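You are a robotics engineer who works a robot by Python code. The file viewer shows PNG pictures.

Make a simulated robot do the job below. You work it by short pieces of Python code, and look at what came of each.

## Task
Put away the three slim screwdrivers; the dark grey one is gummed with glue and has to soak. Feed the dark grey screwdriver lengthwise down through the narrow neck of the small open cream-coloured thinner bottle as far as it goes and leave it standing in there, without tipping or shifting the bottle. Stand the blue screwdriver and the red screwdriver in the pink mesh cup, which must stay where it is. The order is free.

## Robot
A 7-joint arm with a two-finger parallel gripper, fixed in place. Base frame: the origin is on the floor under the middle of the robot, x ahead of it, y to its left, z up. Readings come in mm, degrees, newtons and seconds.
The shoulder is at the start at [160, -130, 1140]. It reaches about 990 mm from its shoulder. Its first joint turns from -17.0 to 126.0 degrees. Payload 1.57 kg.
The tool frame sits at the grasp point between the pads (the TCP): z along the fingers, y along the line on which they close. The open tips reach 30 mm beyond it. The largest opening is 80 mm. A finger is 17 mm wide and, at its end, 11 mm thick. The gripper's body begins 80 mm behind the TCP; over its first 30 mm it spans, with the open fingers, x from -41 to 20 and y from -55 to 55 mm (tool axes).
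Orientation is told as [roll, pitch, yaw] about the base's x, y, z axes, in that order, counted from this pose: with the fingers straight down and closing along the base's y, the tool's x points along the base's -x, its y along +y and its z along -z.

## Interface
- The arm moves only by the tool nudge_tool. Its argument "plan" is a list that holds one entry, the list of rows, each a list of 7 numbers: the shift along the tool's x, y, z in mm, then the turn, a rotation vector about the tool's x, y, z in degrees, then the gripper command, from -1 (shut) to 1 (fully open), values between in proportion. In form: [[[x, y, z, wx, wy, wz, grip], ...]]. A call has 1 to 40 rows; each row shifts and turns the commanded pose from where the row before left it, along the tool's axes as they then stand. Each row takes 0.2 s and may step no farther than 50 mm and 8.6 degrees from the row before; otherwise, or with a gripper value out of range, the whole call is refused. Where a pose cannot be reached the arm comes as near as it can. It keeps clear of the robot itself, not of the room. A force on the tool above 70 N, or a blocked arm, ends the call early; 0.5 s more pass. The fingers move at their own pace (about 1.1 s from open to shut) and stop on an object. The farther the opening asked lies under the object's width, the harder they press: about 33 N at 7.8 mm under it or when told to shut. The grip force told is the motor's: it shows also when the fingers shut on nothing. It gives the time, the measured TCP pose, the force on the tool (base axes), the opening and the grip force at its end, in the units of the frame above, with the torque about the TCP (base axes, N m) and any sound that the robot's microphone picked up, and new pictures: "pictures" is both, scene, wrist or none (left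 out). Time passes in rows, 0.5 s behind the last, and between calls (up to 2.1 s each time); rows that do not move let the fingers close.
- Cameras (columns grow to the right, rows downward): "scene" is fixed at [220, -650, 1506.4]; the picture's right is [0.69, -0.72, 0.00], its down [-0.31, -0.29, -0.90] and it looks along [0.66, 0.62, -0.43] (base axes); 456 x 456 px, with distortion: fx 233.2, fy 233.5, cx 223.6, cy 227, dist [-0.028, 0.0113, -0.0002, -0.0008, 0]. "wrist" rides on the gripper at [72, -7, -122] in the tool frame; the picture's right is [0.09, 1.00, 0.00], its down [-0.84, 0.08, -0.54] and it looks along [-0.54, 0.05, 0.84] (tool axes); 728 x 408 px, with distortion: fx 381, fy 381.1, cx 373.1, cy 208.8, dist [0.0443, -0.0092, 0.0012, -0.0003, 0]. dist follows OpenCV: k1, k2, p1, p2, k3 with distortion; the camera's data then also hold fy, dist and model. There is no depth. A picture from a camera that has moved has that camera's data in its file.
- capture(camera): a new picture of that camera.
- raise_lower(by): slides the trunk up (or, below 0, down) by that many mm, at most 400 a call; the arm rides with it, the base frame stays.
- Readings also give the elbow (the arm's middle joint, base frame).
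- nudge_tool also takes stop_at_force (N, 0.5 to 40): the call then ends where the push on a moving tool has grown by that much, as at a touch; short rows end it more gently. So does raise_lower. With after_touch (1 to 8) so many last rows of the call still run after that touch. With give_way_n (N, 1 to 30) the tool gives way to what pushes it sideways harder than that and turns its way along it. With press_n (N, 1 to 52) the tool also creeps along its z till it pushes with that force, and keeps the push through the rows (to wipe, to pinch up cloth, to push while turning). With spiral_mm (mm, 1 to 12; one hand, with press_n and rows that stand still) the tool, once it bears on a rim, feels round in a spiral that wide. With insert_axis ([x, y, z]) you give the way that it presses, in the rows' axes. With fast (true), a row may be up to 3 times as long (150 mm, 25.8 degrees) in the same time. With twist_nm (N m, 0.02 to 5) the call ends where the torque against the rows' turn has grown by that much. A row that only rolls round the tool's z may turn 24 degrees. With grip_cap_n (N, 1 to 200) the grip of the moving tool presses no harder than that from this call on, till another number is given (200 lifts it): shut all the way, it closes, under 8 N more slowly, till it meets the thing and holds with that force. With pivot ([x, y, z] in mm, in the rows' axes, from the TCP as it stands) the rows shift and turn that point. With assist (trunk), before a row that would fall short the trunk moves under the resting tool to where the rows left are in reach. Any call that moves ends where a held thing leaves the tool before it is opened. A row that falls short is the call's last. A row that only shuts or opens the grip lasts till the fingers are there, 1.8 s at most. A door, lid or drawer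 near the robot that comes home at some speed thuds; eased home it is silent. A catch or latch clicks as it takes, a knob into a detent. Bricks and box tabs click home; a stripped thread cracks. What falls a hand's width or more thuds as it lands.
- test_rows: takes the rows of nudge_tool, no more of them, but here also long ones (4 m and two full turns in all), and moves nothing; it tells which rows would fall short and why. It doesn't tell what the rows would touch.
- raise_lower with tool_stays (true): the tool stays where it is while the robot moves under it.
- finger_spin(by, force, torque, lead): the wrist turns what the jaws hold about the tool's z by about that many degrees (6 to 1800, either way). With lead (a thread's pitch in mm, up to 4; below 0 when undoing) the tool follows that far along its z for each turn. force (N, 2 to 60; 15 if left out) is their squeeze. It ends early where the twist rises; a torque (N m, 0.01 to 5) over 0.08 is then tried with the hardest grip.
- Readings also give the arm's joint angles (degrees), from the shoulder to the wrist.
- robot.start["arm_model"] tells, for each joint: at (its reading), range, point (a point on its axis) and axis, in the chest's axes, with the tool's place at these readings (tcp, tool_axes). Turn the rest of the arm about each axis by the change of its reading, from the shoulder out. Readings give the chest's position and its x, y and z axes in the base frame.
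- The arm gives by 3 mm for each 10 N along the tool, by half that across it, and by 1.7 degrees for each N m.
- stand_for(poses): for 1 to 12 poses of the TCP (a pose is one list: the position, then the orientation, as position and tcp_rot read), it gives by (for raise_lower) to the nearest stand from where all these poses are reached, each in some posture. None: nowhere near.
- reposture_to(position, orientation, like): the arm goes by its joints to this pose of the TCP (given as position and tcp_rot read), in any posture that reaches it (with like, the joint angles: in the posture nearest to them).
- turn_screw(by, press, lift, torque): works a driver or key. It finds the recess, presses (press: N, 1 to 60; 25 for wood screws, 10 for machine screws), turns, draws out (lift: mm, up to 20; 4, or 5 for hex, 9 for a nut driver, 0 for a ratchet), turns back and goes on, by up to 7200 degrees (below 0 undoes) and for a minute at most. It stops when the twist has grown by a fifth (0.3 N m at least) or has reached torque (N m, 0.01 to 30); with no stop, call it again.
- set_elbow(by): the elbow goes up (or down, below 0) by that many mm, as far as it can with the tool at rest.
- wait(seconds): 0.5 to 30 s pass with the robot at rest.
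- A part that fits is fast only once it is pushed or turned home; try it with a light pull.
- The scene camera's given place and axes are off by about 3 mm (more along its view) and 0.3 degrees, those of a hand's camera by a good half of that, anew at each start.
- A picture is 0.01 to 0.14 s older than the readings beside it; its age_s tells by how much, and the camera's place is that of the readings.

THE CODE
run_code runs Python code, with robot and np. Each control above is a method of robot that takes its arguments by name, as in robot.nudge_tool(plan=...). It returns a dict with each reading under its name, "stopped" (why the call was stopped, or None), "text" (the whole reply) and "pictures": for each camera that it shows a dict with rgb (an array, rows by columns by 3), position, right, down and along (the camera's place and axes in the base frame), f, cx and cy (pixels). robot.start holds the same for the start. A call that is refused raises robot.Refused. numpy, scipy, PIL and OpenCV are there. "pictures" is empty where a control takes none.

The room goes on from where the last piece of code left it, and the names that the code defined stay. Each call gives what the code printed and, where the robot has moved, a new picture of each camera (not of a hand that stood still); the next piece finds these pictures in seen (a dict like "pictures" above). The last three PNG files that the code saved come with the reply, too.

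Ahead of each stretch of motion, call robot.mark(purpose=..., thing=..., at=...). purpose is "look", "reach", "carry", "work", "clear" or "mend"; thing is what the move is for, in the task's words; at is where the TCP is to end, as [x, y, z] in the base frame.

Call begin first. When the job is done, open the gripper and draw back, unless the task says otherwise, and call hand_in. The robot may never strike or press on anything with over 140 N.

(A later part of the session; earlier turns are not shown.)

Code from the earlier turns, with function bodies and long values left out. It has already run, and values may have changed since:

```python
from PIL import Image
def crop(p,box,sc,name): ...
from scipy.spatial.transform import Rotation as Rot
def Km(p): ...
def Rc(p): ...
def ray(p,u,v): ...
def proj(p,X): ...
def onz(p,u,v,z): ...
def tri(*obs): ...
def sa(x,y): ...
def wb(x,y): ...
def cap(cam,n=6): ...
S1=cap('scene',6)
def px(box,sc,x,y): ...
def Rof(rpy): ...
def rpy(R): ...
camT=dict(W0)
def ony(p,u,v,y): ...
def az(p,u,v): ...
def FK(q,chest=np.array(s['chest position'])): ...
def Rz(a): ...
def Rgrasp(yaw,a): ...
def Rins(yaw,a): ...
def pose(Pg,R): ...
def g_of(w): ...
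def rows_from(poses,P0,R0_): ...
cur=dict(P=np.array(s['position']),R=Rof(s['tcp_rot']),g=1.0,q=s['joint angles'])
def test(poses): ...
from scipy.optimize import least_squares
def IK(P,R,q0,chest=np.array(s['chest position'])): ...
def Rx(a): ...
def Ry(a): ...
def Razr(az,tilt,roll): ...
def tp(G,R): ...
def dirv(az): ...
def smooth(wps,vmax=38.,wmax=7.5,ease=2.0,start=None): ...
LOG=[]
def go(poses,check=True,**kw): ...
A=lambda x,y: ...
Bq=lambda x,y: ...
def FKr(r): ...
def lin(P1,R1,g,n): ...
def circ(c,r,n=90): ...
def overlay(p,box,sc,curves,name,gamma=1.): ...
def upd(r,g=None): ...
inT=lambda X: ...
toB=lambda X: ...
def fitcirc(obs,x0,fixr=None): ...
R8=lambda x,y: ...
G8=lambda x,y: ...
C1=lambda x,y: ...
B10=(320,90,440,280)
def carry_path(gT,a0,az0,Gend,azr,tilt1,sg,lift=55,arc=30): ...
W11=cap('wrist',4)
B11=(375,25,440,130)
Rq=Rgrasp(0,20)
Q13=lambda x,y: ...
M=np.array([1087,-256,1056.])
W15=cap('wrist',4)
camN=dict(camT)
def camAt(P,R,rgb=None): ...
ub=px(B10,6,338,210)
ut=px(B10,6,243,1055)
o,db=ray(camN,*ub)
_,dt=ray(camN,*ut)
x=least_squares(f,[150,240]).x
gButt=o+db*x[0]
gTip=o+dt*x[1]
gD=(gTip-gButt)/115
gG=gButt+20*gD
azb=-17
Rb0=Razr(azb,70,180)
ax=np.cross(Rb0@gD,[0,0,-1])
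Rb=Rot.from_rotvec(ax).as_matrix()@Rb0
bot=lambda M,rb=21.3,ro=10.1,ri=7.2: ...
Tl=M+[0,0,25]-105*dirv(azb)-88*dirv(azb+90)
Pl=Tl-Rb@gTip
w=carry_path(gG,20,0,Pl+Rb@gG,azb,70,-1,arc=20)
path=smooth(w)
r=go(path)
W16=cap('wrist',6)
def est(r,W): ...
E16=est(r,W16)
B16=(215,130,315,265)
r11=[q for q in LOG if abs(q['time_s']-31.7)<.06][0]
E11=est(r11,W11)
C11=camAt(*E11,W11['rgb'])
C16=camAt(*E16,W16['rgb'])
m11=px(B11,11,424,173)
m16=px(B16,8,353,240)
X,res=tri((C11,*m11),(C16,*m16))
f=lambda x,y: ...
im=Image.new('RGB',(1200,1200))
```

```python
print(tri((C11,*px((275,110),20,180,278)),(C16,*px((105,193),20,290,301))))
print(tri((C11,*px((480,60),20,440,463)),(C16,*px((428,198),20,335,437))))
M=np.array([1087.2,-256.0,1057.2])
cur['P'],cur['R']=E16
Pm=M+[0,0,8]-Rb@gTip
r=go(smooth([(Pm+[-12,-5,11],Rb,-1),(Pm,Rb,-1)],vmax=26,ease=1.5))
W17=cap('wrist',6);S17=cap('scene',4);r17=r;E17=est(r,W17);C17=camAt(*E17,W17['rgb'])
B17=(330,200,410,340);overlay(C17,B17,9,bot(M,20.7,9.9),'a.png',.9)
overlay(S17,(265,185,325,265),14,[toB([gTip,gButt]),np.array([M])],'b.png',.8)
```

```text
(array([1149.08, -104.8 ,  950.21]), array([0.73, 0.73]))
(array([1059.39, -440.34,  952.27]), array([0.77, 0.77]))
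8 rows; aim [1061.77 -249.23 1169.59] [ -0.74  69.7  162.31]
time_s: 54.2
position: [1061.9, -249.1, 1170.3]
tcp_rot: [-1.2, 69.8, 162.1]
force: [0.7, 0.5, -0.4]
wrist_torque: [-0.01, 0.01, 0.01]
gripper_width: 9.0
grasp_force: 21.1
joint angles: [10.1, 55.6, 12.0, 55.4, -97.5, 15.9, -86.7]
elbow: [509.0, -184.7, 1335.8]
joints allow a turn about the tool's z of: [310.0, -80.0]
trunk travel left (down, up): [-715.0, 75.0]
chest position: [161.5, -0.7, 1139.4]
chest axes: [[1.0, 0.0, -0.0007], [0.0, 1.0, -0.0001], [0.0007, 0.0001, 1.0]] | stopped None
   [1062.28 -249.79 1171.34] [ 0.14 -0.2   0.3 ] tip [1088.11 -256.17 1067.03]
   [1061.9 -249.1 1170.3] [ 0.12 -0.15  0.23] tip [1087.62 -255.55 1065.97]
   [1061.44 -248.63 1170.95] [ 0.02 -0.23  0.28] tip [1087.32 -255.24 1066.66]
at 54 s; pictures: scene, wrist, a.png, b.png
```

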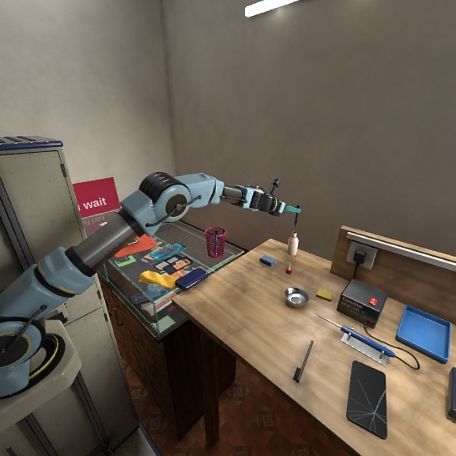

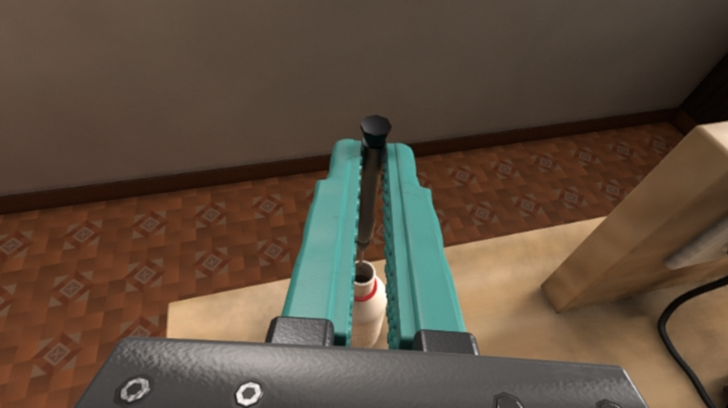

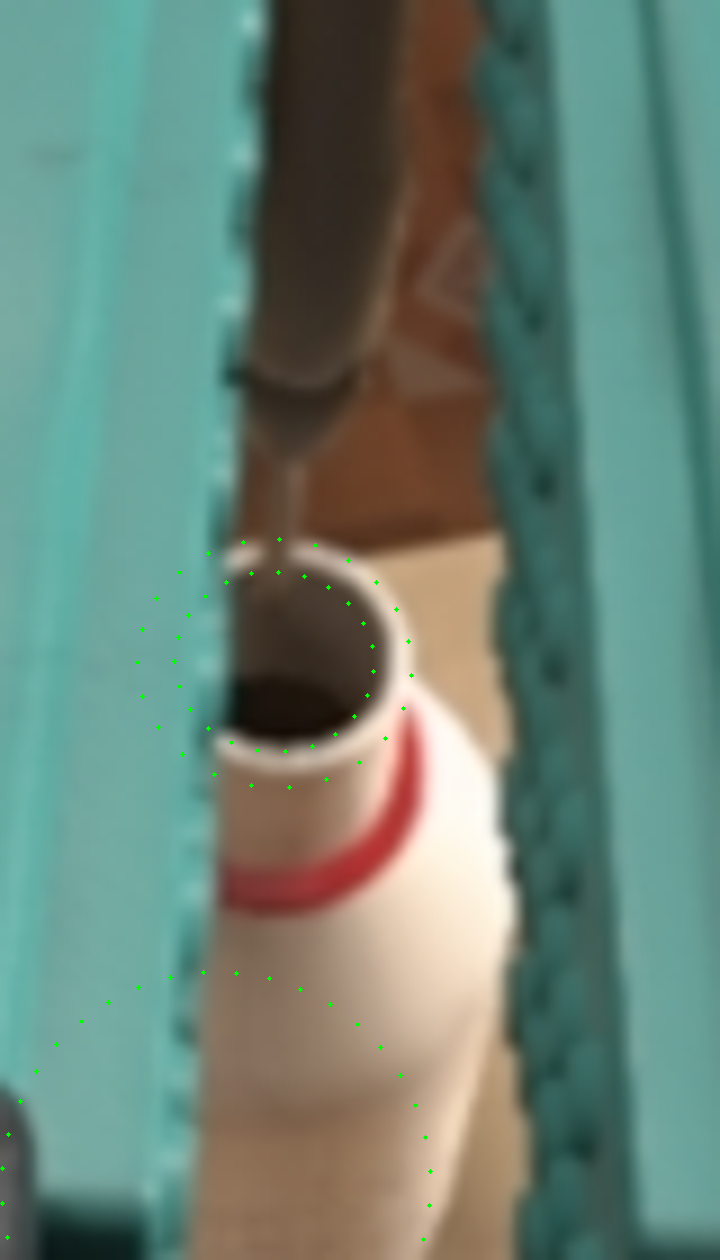

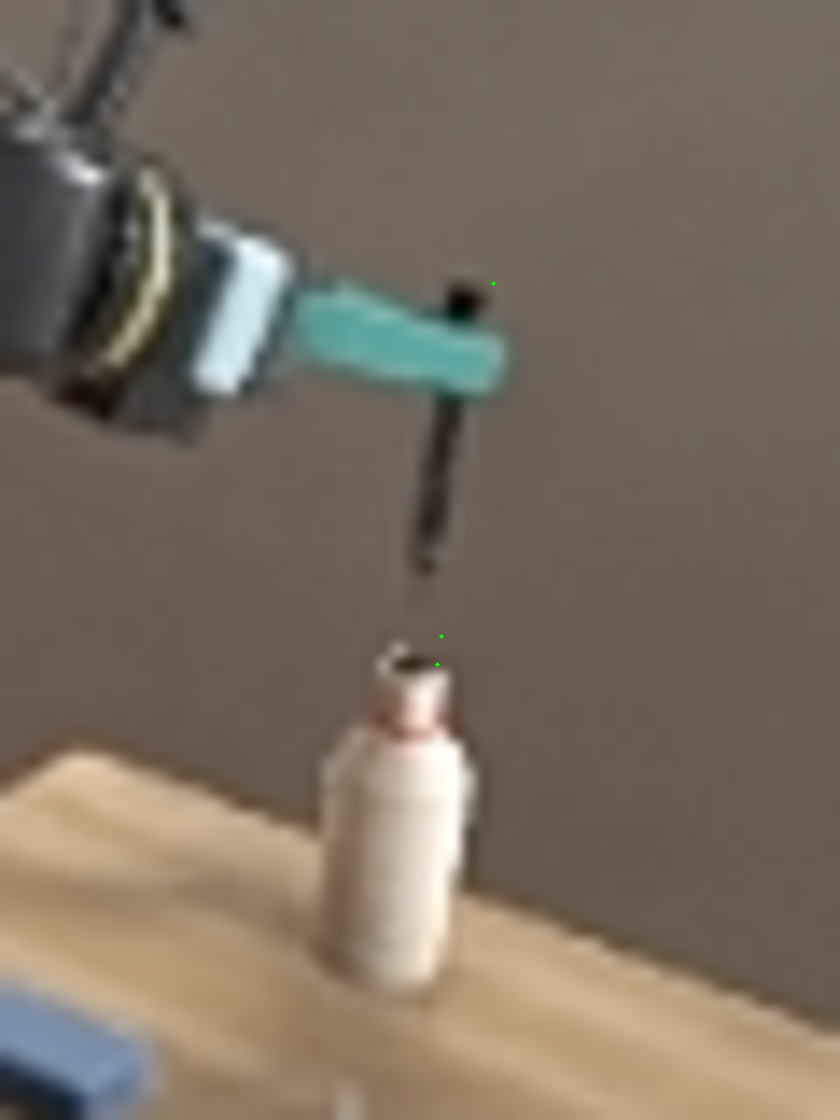

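```python
from scipy.ndimage import map_coordinates
from scipy.optimize import minimize
def rimfit(C,M0,keep=None,r0=8.4):
    g=C['rgb'].astype(float).mean(2)
    uv=proj(C,circ(M0,r0,120));k=np.ones(120,bool) if keep is None else keep(uv)
    def s_(x,r): 
        uv=proj(C,circ([x[0],x[1],M0[2]],r,120))[k];return map_coordinates(g,[uv[:,1],uv[:,0]],order=3)
    # inner edge: dark inside, bright rim
    f=lambda x:-np.mean(s_(x,x[2]+.45)-s_(x,x[2]-.45))
    best=None
    for dx in(-1,0,1):
      for dy in(-1,0,1):
        x0=np.array([M0[0]+dx,M0[1]+dy,7.4])
        r=minimize(f,x0,method='Nelder-Mead',options=dict(initial_simplex=np.vstack([x0,x0+np.eye(3)*.4]),xatol=.02,fatol=.05))
        if best is None or r.fun<best.fun:best=r
    return np.r_[best.x[:2],M0[2]],best.x[2],-best.fun
slit=lambda uv:uv[:,0]>356.5
M17,ri,sc=rimfit(C17,M,slit);print(M17,ri,sc)
M16,ri,sc=rimfit(C16,M);print(M16,ri,sc)
M11,ri,sc=rimfit(C11,M);print(M11,ri,sc)
obs=[(C,*proj(C,m)[0]) for C,m in((C11,M11),(C16,M16),(C17,M17))]
print(tri(*obs),tri(*obs[1:]),tri(obs[0],obs[2]))
tipB=E17[0]+E17[1]@gTip;print('tip',tipB,'axis',E17[1]@gD*100)
print('mouth - tip (fwd,left)',(M17-tipB)@dirv(azb),(M17-tipB)@dirv(azb+90))
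print('corner',onz(C17,167.8,302,950),onz(C16,*px((105,193),20,290,301),950),onz(C11,*px((275,110),20,180,278),950))
overlay(C17,B17,9,[circ(M17,7.4,30)],'a.png',.9);crop(W17,(153,287,183,317),20,'b.png')
```

```text
[1087.52 -257.22 1057.2 ] 7.356065709275175 86.82210531843853
[1087.49 -256.11 1057.2 ] 7.293117344464541 61.135897184217676
[1085.9  -255.62 1057.2 ] 6.741736917512297 30.526111656290784
(array([1087.46, -256.7 , 1056.77]), array([0.61, 0.71, 0.62])) (array([1086.63, -256.56, 1058.47]), array([0.48, 0.48])) (array([1088.11, -257.59, 1055.67]), array([0.19, 0.19]))
tip [1087.68 -255.65 1066.55] axis [   0.34    0.16 -100.  ]
mouth - tip (fwd,left) 0.2978512481617339 -1.5442404318376346
corner [1149.93 -104.93  950.  ] [1150.2  -104.35  950.  ] [1148.24 -104.78  950.  ]
at 54 s; pictures: a.png, b.png
```

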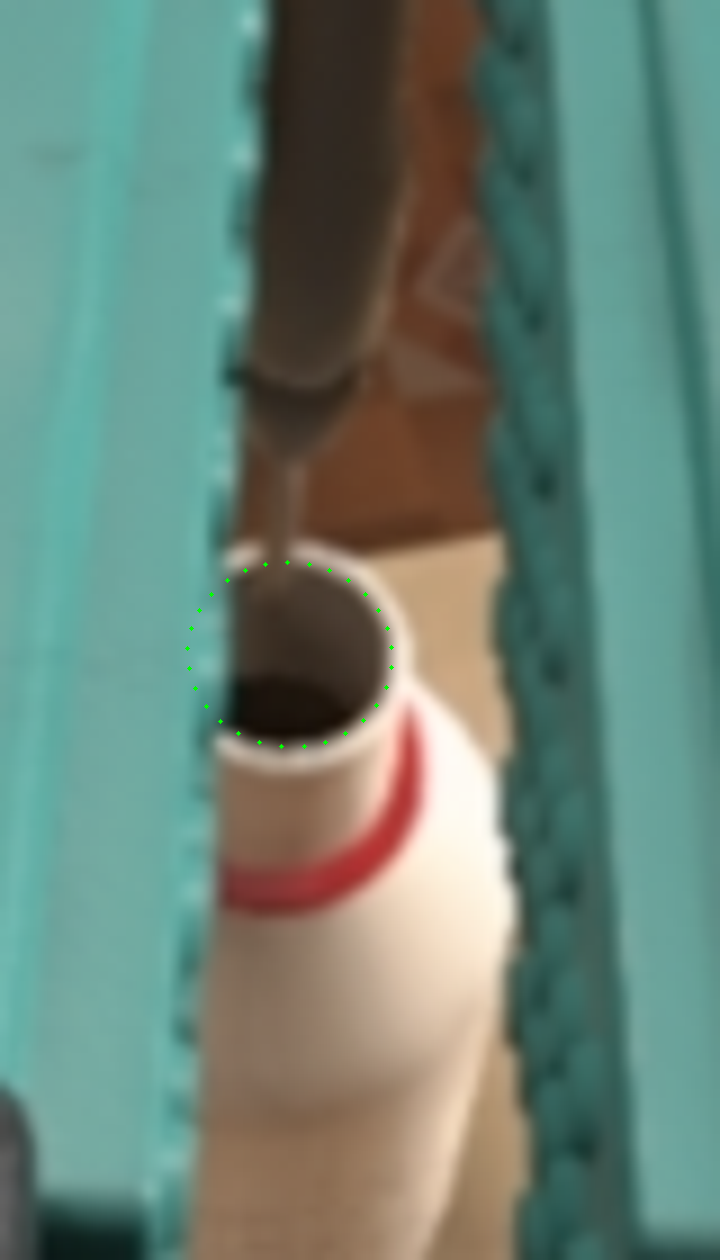

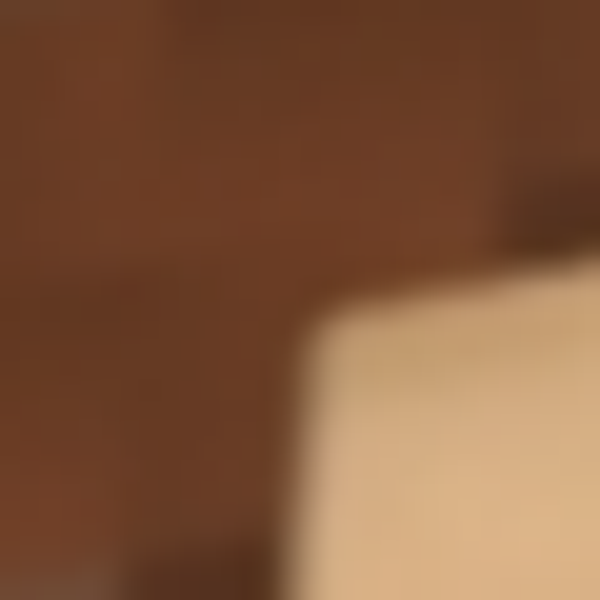

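```python
cur['P'],cur['R']=E17
def feed(dxy,dz,n,**kw):
    P0=cur['P'].copy();ps=[]
    for i in range(1,n+1):
        ps.append((P0+np.r_[dxy[:2],0]*min(1,i/2)+[0,0,-dz*i/n],cur['R'].copy(),-1))
    return go(ps,**kw)
def look(r,tag='a.png'):
    W=cap('wrist',6);E=est(r,W);C=camAt(*E,W['rgb']);cur['P'],cur['R']=E
    return W,E,C
r=feed(M17-tipB,30,6,stop_at_force=2.5)
W18,E18,C18=look(r)
def notdriver(uv,half=9):
    a,b=proj(camN,np.array([gButt,gTip]));t=(b-a)/np.linalg.norm(b-a);d=uv-a
    return ~((np.abs(d[:,0]*t[1]-d[:,1]*t[0])<half)&(uv[:,1]<uv[:,1].mean()))
def slit2(uv): return uv[:,0]>355.5+(275-uv[:,1])*0.075
M18,ri,sc=rimfit(C18,M,lambda uv:slit2(uv)&notdriver(uv,7));print(M18,ri,sc)
def off(Mx):
    t=toB(gTip);d=cur['R']@gD;a=t+d*(Mx[2]-t[2])/d[2];print('tip',t,'axis',d*100,'mouth-axis (fwd,left)',round((Mx-a)@dirv(azb),2),round((Mx-a)@dirv(azb+90),2));return Mx-a
o18=off(M18)
B18=(335,205,400,295);overlay(C18,B18,12,[circ(M18,7.35,24),circ(M18-o18,5,12)],'a.png',.8)
S18=cap('scene',4);overlay(S18,(270,195,320,265),14,[],'b.png',.8)
```

```text
6 rows; aim [1061.71 -250.73 1140.86] [ -1.16  69.86 162.18]
time_s: 55.8
position: [1061.5, -250.6, 1138.4]
tcp_rot: [-1.3, 69.8, 161.9]
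force: [-0.3, 0.2, -0.4]
wrist_torque: [0.01, 0.0, -0.04]
gripper_width: 9.0
grasp_force: 20.8
joint angles: [9.9, 57.2, 11.0, 57.2, -109.4, 15.9, -73.9]
elbow: [514.7, -184.8, 1324.4]
joints allow a turn about the tool's z of: [310.0, -180.0]
trunk travel left (down, up): [-715.0, 75.0]
chest position: [161.5, -0.7, 1139.4]
chest axes: [[1.0, 0.0, -0.0007], [0.0, 1.0, -0.0001], [0.0007, 0.0001, 1.0]] | stopped None
   [1061.69 -251.28 1140.18] [ 0.18 -0.2   0.27] tip [1087.52 -257.6  1035.86]
   [1061.5 -250.6 1138.4] [ 0.15 -0.16  0.12] tip [1087.22 -257.04 1034.07]
   [1060.31 -249.76 1138.65] [ 0.1  -0.2   0.36] tip [1086.13 -256.19 1034.34]
[1087.08 -256.61 1057.2 ] 7.436993699508472 95.97655690152884
tip [1086.96 -256.94 1034.76] axis [   0.32    0.25 -100.  ] mouth-axis (fwd,left) 0.08 0.43
at 56 s; pictures: scene, wrist, a.png, b.png
```

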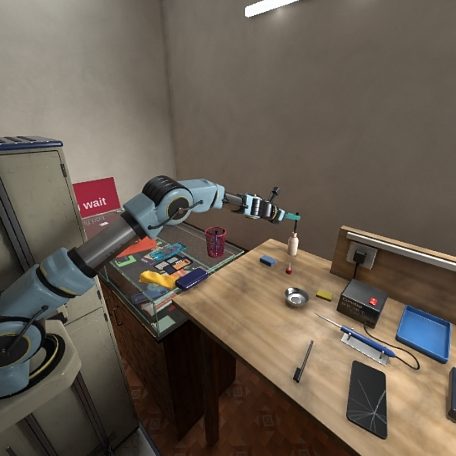

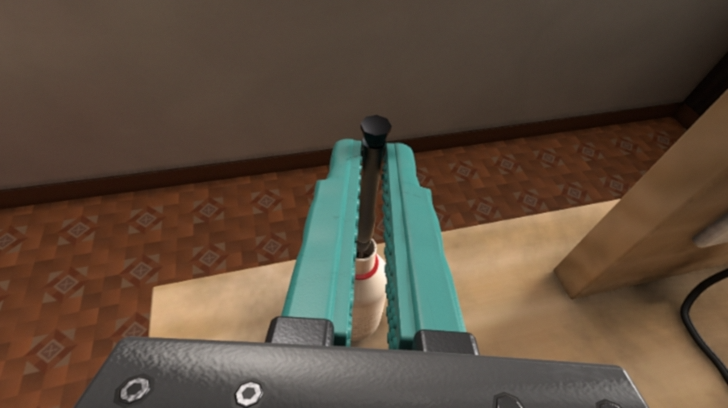

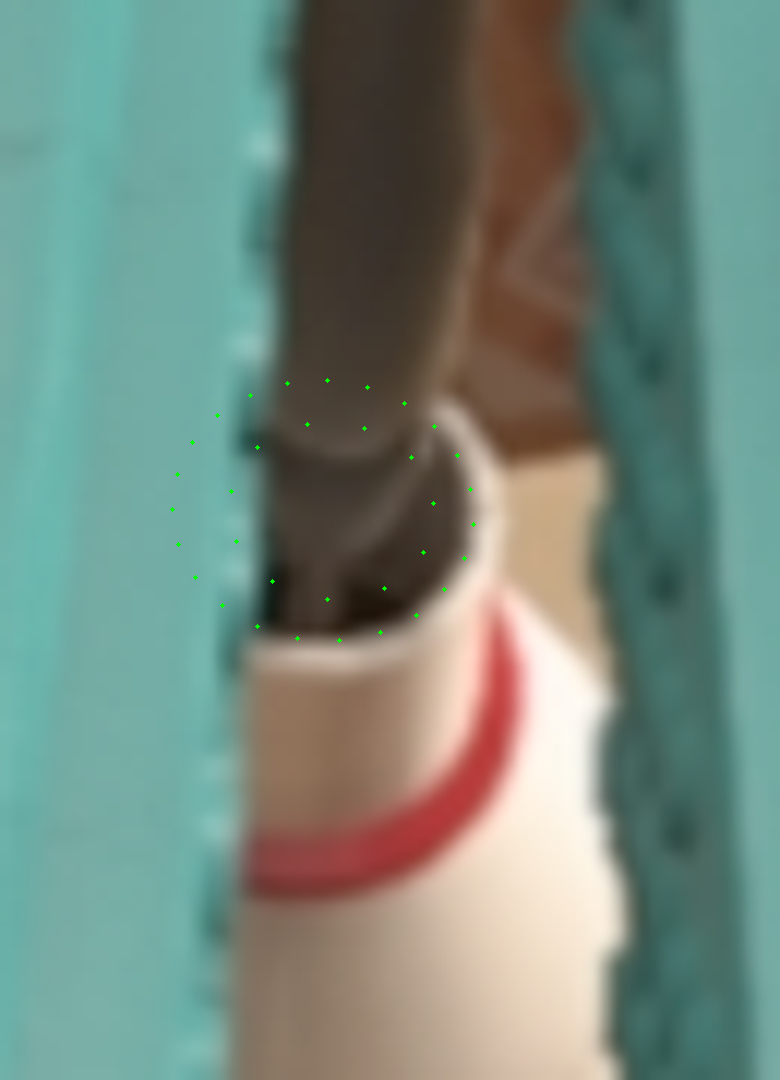

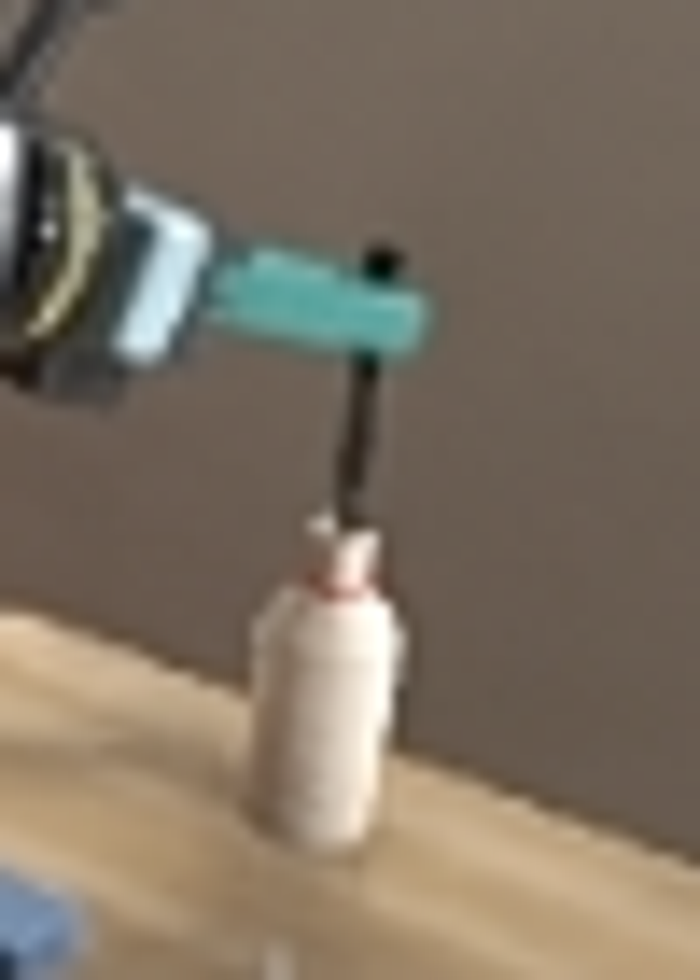

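```python
r=feed(o18,30,8,stop_at_force=2.5)
W19,E19,C19=look(r)
M19,ri,sc=rimfit(C19,M18,lambda uv:slit2(uv)&notdriver(uv,11));print(M19,ri,sc)
o19=off(M19)
B19=(337,180,402,270);overlay(C19,B19,12,[circ(M19,7.35,24),circ(M19-o19,5,12)],'a.png',.7)
S19=cap('scene',4);overlay(S19,(270,195,320,265),14,[],'b.png',.8)
```

```text
8 rows; aim [1061.36 -250.16 1109.07] [ -1.3   69.83 162.03]
time_s: 58.1
position: [1060.7, -250.8, 1110.6]
tcp_rot: [-1.3, 69.8, 161.9]
force: [-0.7, 0.7, -0.5]
wrist_torque: [0.0, 0.01, -0.03]
gripper_width: 9.0
grasp_force: 20.9
joint angles: [10.7, 59.3, 12.8, 58.1, -118.9, 17.5, -65.7]
elbow: [520.3, -188.2, 1313.6]
joints allow a turn about the tool's z of: [300.0, -180.0]
trunk travel left (down, up): [-715.0, 75.0]
chest position: [161.6, -0.7, 1139.4]
chest axes: [[1.0, 0.0, -0.0007], [0.0, 1.0, -0.0001], [0.0007, 0.0001, 1.0]] | stopped None
   [1062.22 -250.21 1111.06] [ 0.24 -0.21  0.34] tip [1088.06 -256.4  1006.74]
   [1060.7 -250.8 1110.6] [ 0.15 -0.16  0.12] tip [1086.42 -257.24 1006.27]
   [1061.11 -250.63 1109.45] [ 0.04 -0.1   0.32] tip [1086.76 -257.2  1005.1 ]
[1087.13 -257.27 1057.2 ] 7.455783471337926 98.75568673864
tip [1087.08 -256.94 1006.04] axis [   0.27    0.25 -100.  ] mouth-axis (fwd,left) 0.23 -0.13
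at 58 s; pictures: scene, wrist, a.png, b.png
```

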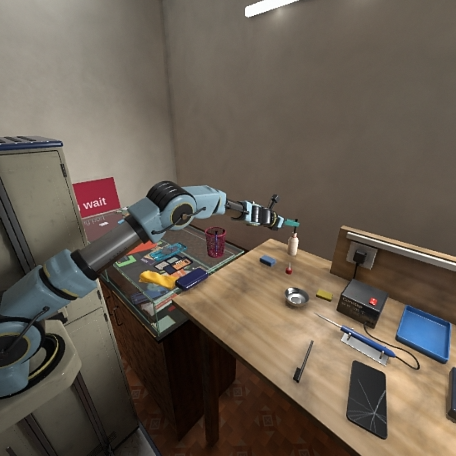

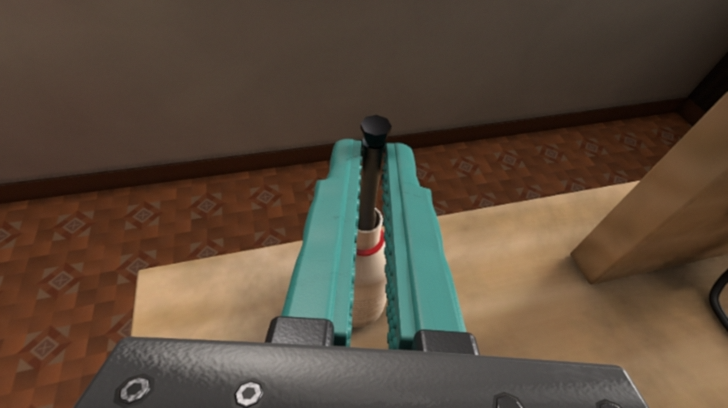

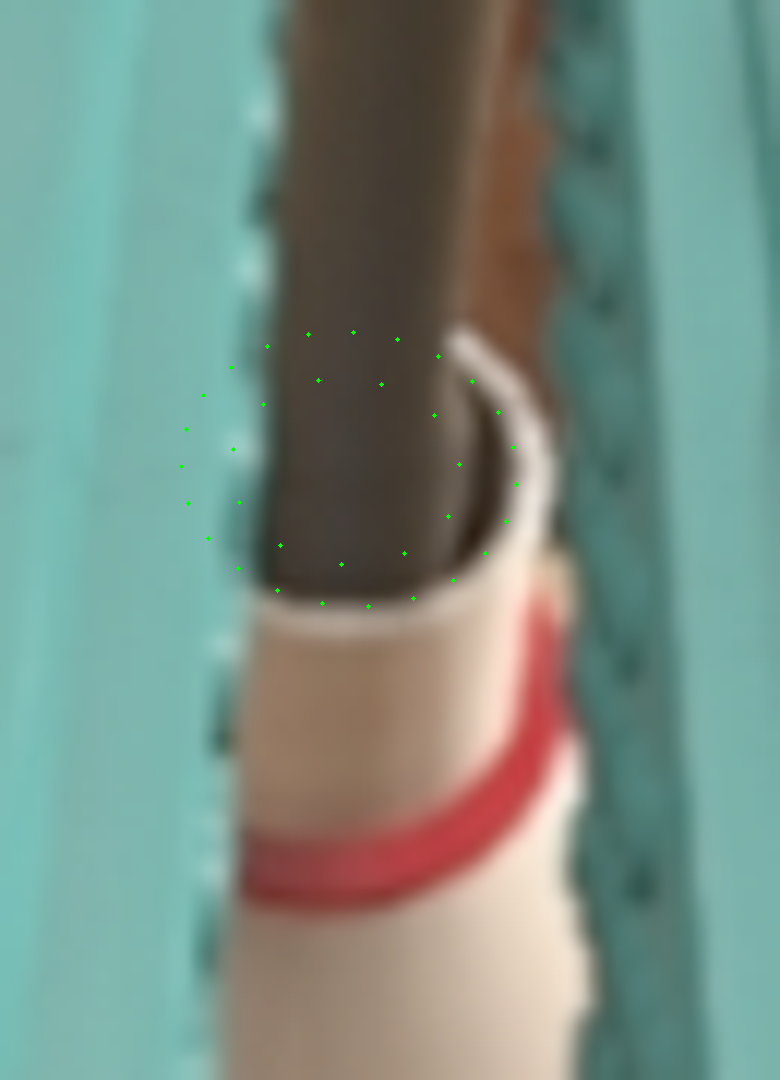

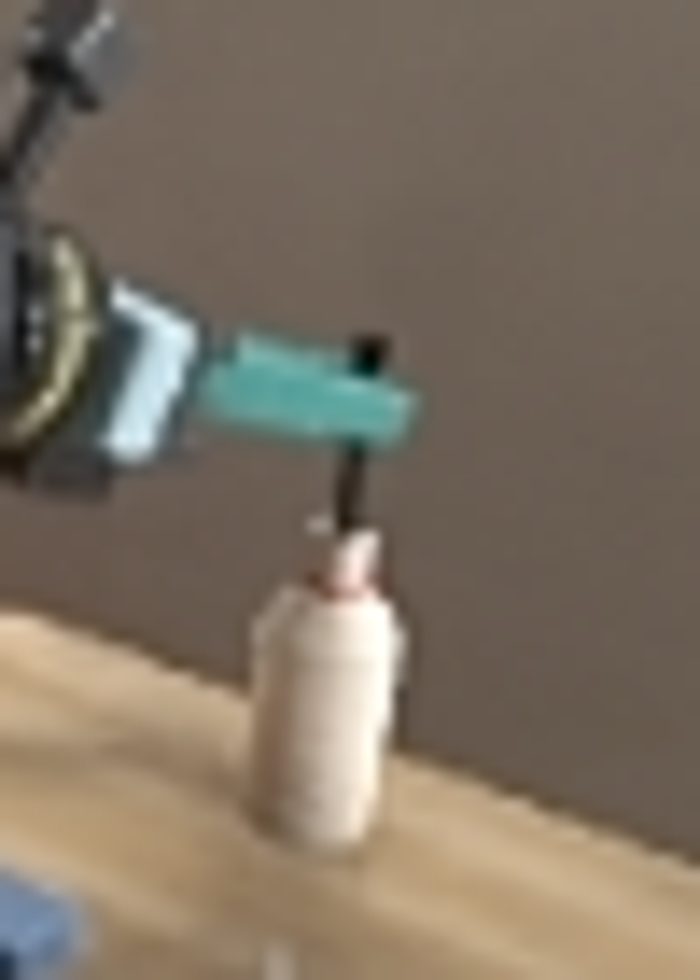

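```python
print('low corner',toB([-8.5,0,30]))
r=feed(o19,31,8,stop_at_force=2.5)
W20,E20,C20=look(r)
print('low corner',toB([-8.5,0,30]),'tip',toB(gTip))
B20=(325,105,425,245);overlay(C20,B20,8,[circ(M19,7.35,24)],'a.png',.7)
S20=cap('scene',4);overlay(S20,(270,195,320,265),14,[],'b.png',.8)
```

```text
low corner [1085.54 -257.68 1092.04]
8 rows; aim [1061.53 -250.74 1079.37] [ -1.27  69.8  162.07]
time_s: 60.2
position: [1062.0, -250.2, 1080.1]
tcp_rot: [-1.4, 69.8, 161.9]
force: [0.6, 0.3, -0.9]
wrist_torque: [0.01, -0.01, 0.02]
gripper_width: 9.0
grasp_force: 21.3
joint angles: [11.8, 61.8, 15.0, 58.6, -126.8, 19.6, -59.7]
elbow: [528.4, -196.3, 1298.6]
joints allow a turn about the tool's z of: [300.0, -180.0]
trunk travel left (down, up): [-715.0, 75.0]
chest position: [161.6, -0.7, 1139.4]
chest axes: [[1.0, 0.0, -0.0008], [0.0, 1.0, 0.0], [0.0008, 0.0, 1.0]] | stopped None
   [1062.21 -251.59 1080.44] [ 0.15 -0.22  0.25] tip [1088.06 -257.97  976.14]
   [1062.  -250.2 1080.1] [ 0.19 -0.17  0.21] tip [1087.75 -256.54  975.77]
   [1062.41 -250.92 1079.32] [ 0.06 -0.3   0.37] tip [1088.42 -257.41  975.06]
low corner [1086.42 -258.03 1061.65] tip [1088.08 -257.31  975.65]
at 60 s; pictures: scene, wrist, a.png, b.png
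```

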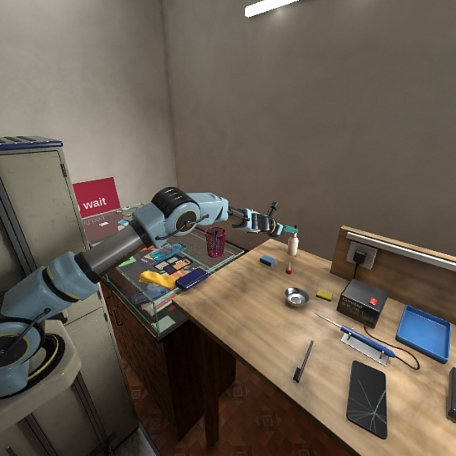

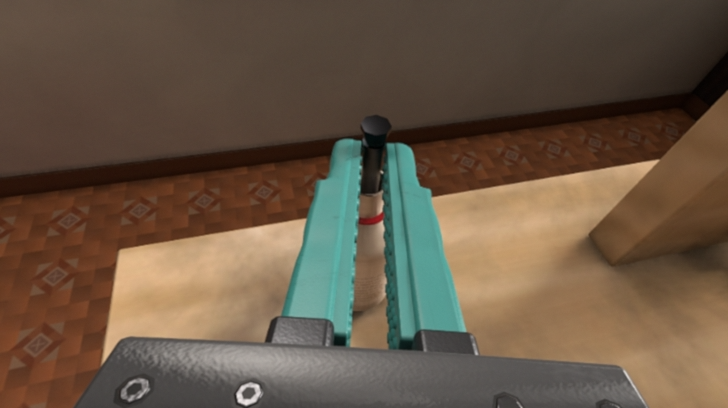

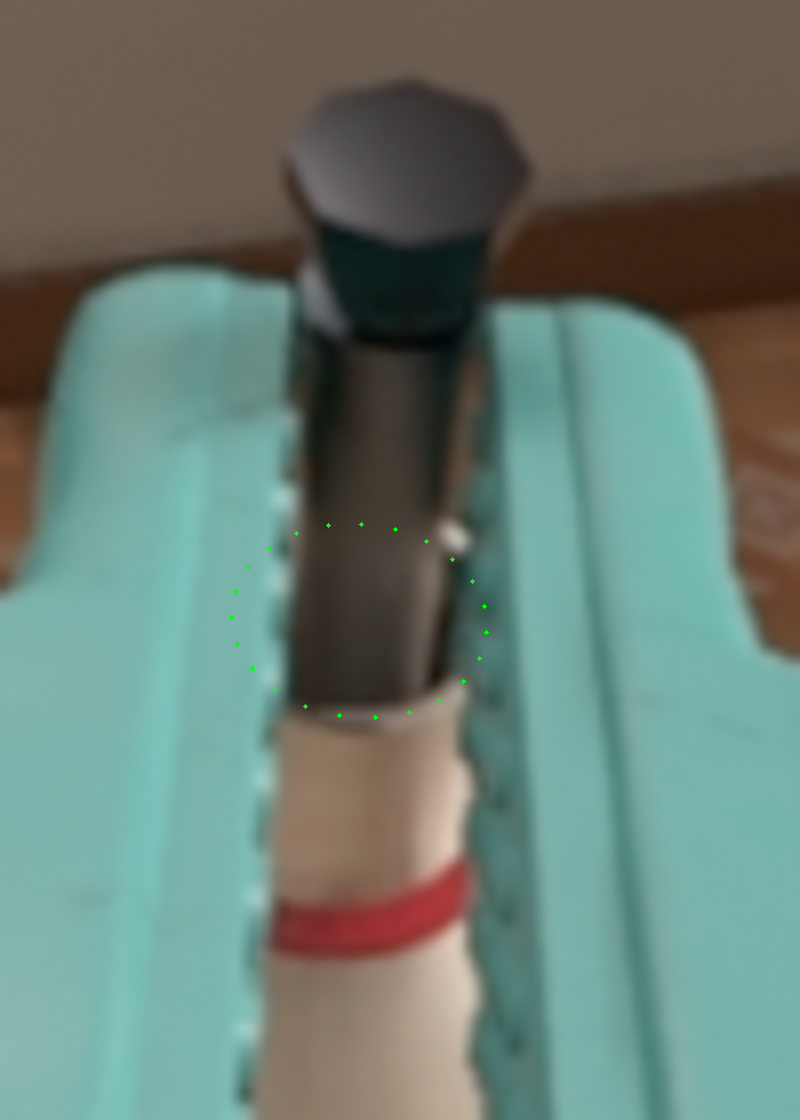

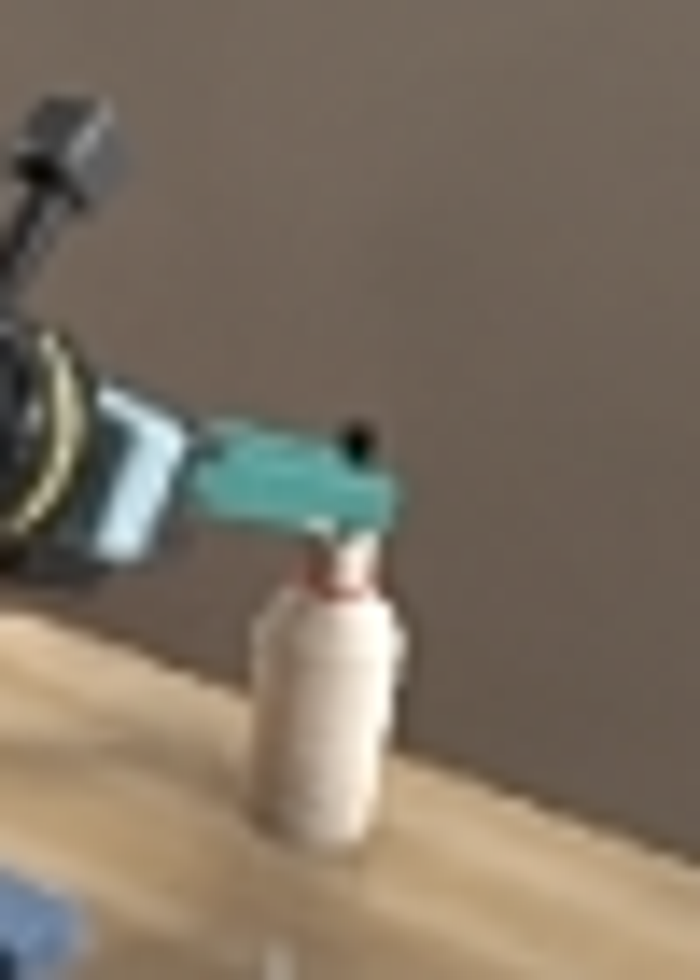

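```python
Pend=cur['P']-130*dirv(azb)+[0,0,75]
robot.mark(purpose='clear',thing='dark grey screwdriver',at=Pend.tolist())
r=robot.nudge_tool(plan=[[[0,0,0,0,0,0,g_of(14)],[0,0,0,0,0,0,g_of(36)]]]);upd(r,g_of(36));print(r['text'])
W21,E21,C21=look(r)
B21=(315,105,435,325);overlay(C21,B21,5.5,[circ(M19,7.35,24)],'a.png',.7)
S21=cap('scene',4);overlay(S21,(270,195,320,265),14,[],'b.png',.8)
```

```text
time_s: 61.1
position: [1062.3, -250.1, 1079.9]
tcp_rot: [-1.1, 69.8, 162.1]
force: [-0.2, 1.1, -0.3]
mean force: [-0.3, 0.1, 0.17]
wrist_torque: [0.02, 0.0, -0.02]
gripper_width: 36.2
grasp_force: 0.0
joint angles: [11.7, 61.8, 14.9, 58.5, -126.4, 19.4, -60.0]
elbow: [528.4, -196.3, 1298.6]
joints allow a turn about the tool's z of: [300.0, -180.0]
trunk travel left (down, up): [-715.0, 75.0]
chest position: [161.5, -0.7, 1139.4]
chest axes: [[1.0, 0.0, -0.0007], [0.0, 1.0, -0.0001], [0.0007, 0.0001, 1.0]]
   [1062.39 -250.6  1080.57] [ 0.22 -0.13  0.35] tip [1088.09 -256.82  976.22]
   [1062.3 -250.1 1079.9] [ 0.09 -0.14  0.13] tip [1087.99 -256.65  975.56]
   [1062.65 -250.75 1079.01] [ 0.03 -0.21  0.38] tip [1088.51 -257.3   974.72]
at 61 s; pictures: scene, wrist, a.png, b.png
```

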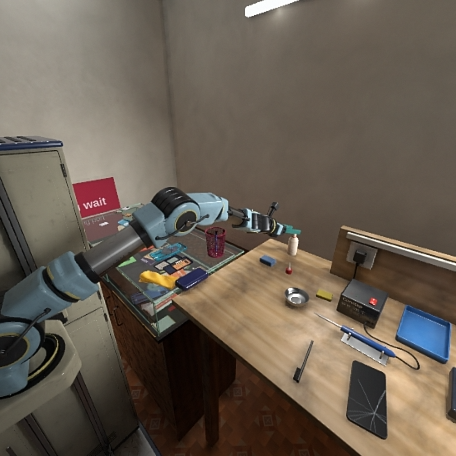

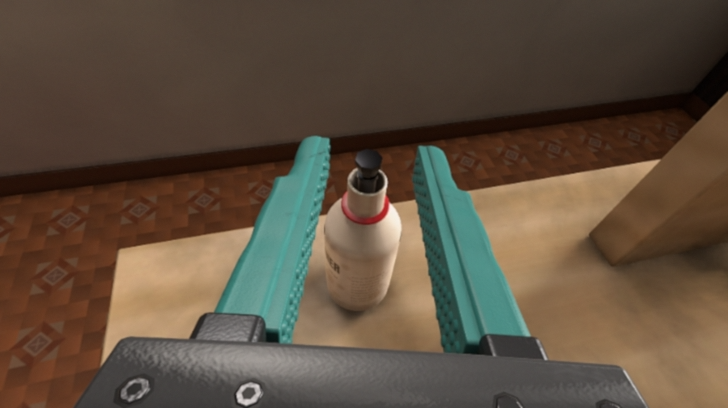

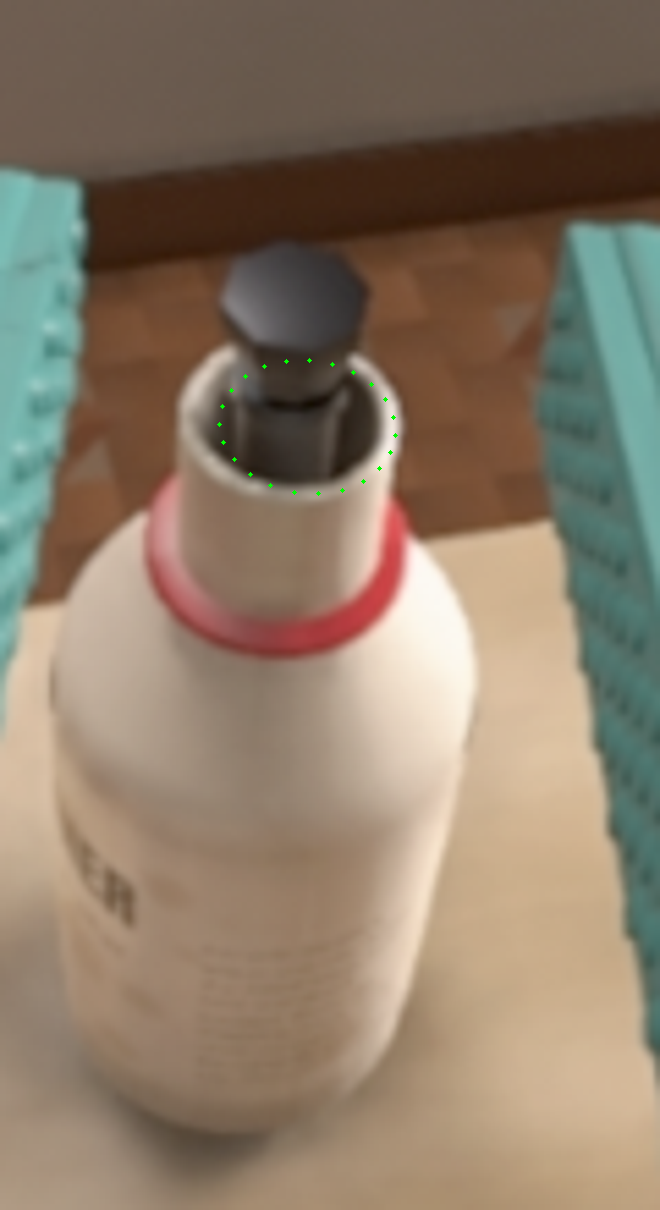

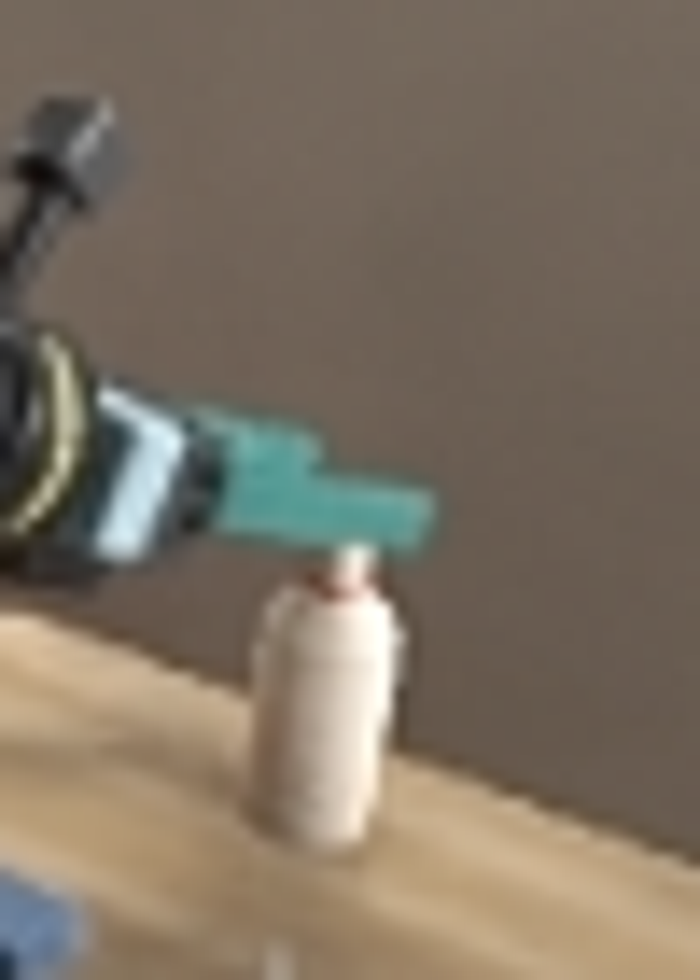

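```python
Pend=cur['P']-130*dirv(azb)+[0,0,95]
robot.mark(purpose='clear',thing='dark grey screwdriver',at=Pend.tolist())
r=go(smooth([(Pend,cur['R'],1.0)],vmax=34,ease=1.5))
W22,E22,C22=look(r);S22=cap('scene',6)
o,d=ray(C21,*px(B21,5.5,294,297));t=(M19[:2]-o[:2])@d[:2]/(d[:2]@d[:2]);print('cap top',o+t*d,'tip z',(o+t*d)[2]-115)
im=Image.new('RGB',(1304,1500))
for i,S_ in enumerate((S1,S22)): im.paste(Image.fromarray(S_['rgb']).crop((100,210,426,397)).resize((1304,748),Image.BICUBIC),(0,750*i))
im.save('a.png');overlay(S22,(190,210,245,265),16,[],'b.png',.75)
```

```text
7 rows; aim [ 938.13 -212.48 1174.83] [ -1.19  69.82 162.17]
time_s: 63.5
position: [938.3, -210.4, 1174.0]
tcp_rot: [-1.6, 69.5, 161.8]
force: [0.5, -0.6, 0.0]
wrist_torque: [0.0, 0.0, 0.01]
gripper_width: 77.4
grasp_force: 0.0
joint angles: [16.4, 37.7, 21.0, 91.8, -133.8, 28.2, -48.5]
elbow: [426.8, -190.7, 1437.0]
joints allow a turn about the tool's z of: [300.0, -170.0]
trunk travel left (down, up): [-715.0, 75.0]
chest position: [161.4, -0.7, 1139.4]
chest axes: [[1.0, 0.0, -0.0007], [0.0, 1.0, -0.0001], [0.0007, 0.0001, 1.0]] | stopped None
   [ 937.89 -210.95 1175.24] [ 0.36 -0.09  0.43] tip [ 963.53 -216.88 1070.86]
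   [ 938.3 -210.4 1174. ] [0.35 0.1  0.3 ] tip [ 963.58 -216.41 1069.53]
   [ 938.41 -209.82 1173.97] [ 0.23 -0.05  0.49] tip [ 963.99 -215.96 1069.58]
cap top [1087.81 -255.24 1072.09] tip z 957.086160095866
at 64 s; pictures: scene, wrist, a.png, b.png
```

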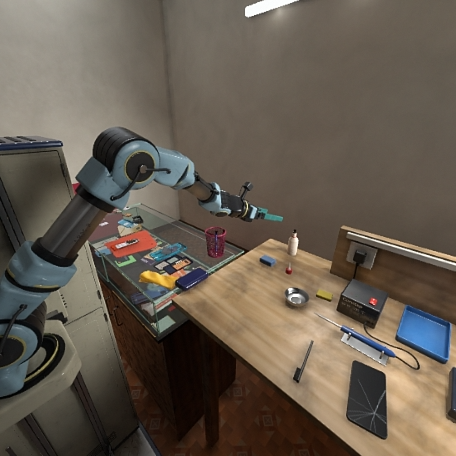

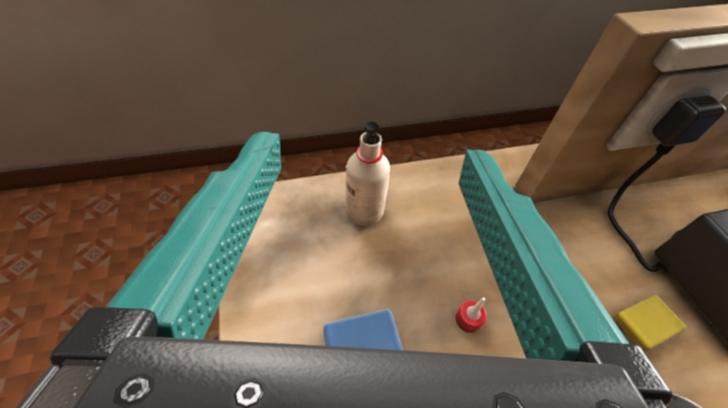

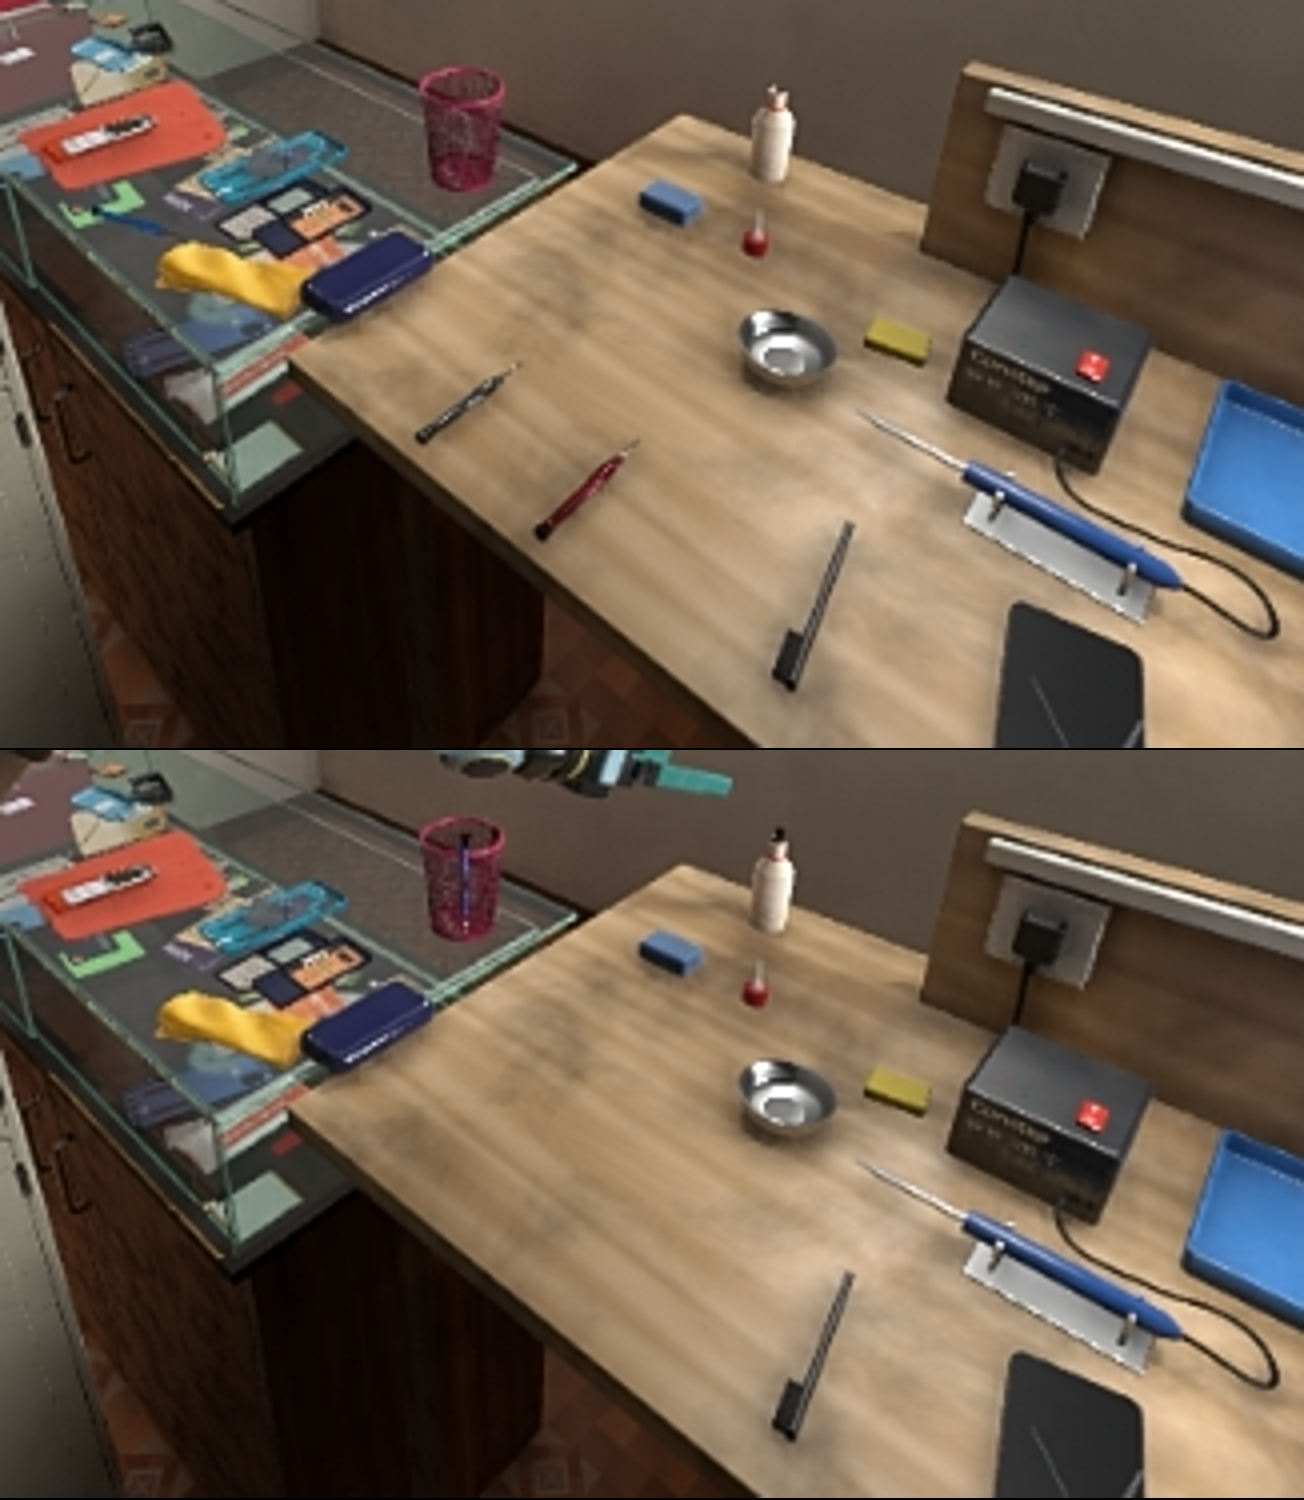

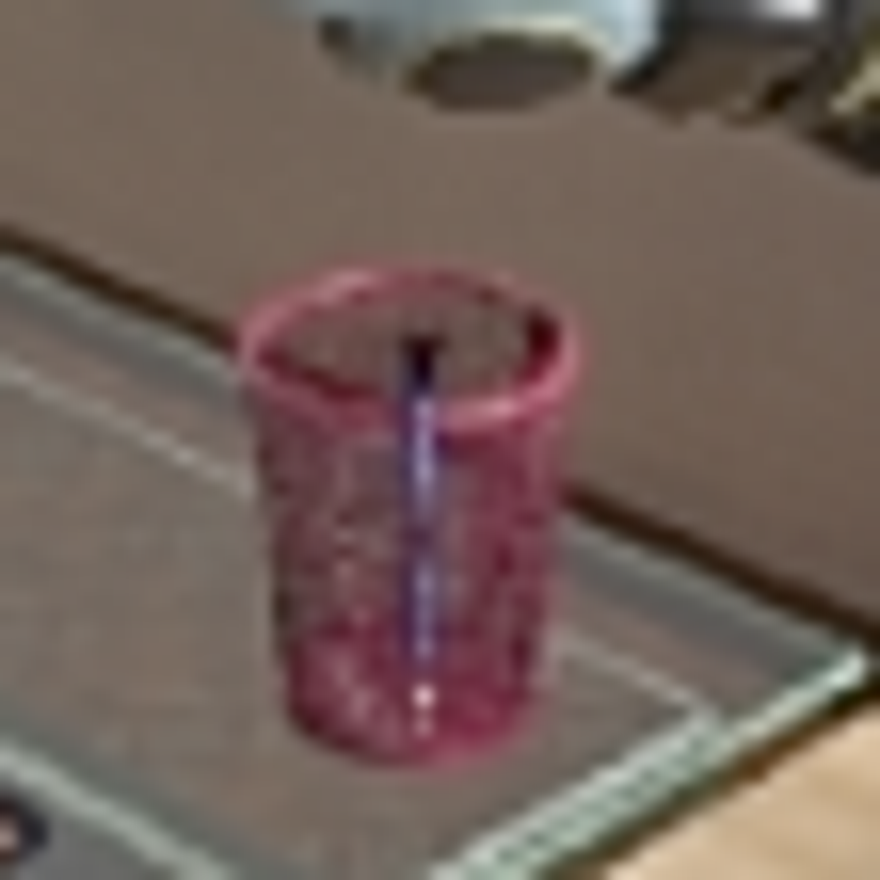

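```python
B22=(340,110,405,175);overlay(C22,B22,14,[circ(M19,7.35,20)],'a.png',.7)
g=W22['rgb'].astype(float).mean(2)
print(tri((C21,*px(B21,5.5,294,297)),(C22,371.6,125.5)))
print(tri((C21,*px(B21,5.5,290,419)),(C22,*proj(C22,rimfit(C22,M19,lambda uv:uv[:,1]>uv[:,1].mean()-2)[0])[0])))
D=np.abs(S22['rgb'].astype(float)*S1['rgb'][300:].mean()/S22['rgb'][300:].mean()-S1['rgb']).sum(2)
crop(np.clip(D*2.5,0,255).astype(np.uint8),(130,215,330,360),5,'b.png')
```

```text
(array([1088.72, -256.07, 1070.95]), array([0.5, 0.5]))
(array([1086.76, -255.85, 1058.67]), array([0.27, 0.27]))
at 64 s; pictures: a.png, b.png
```

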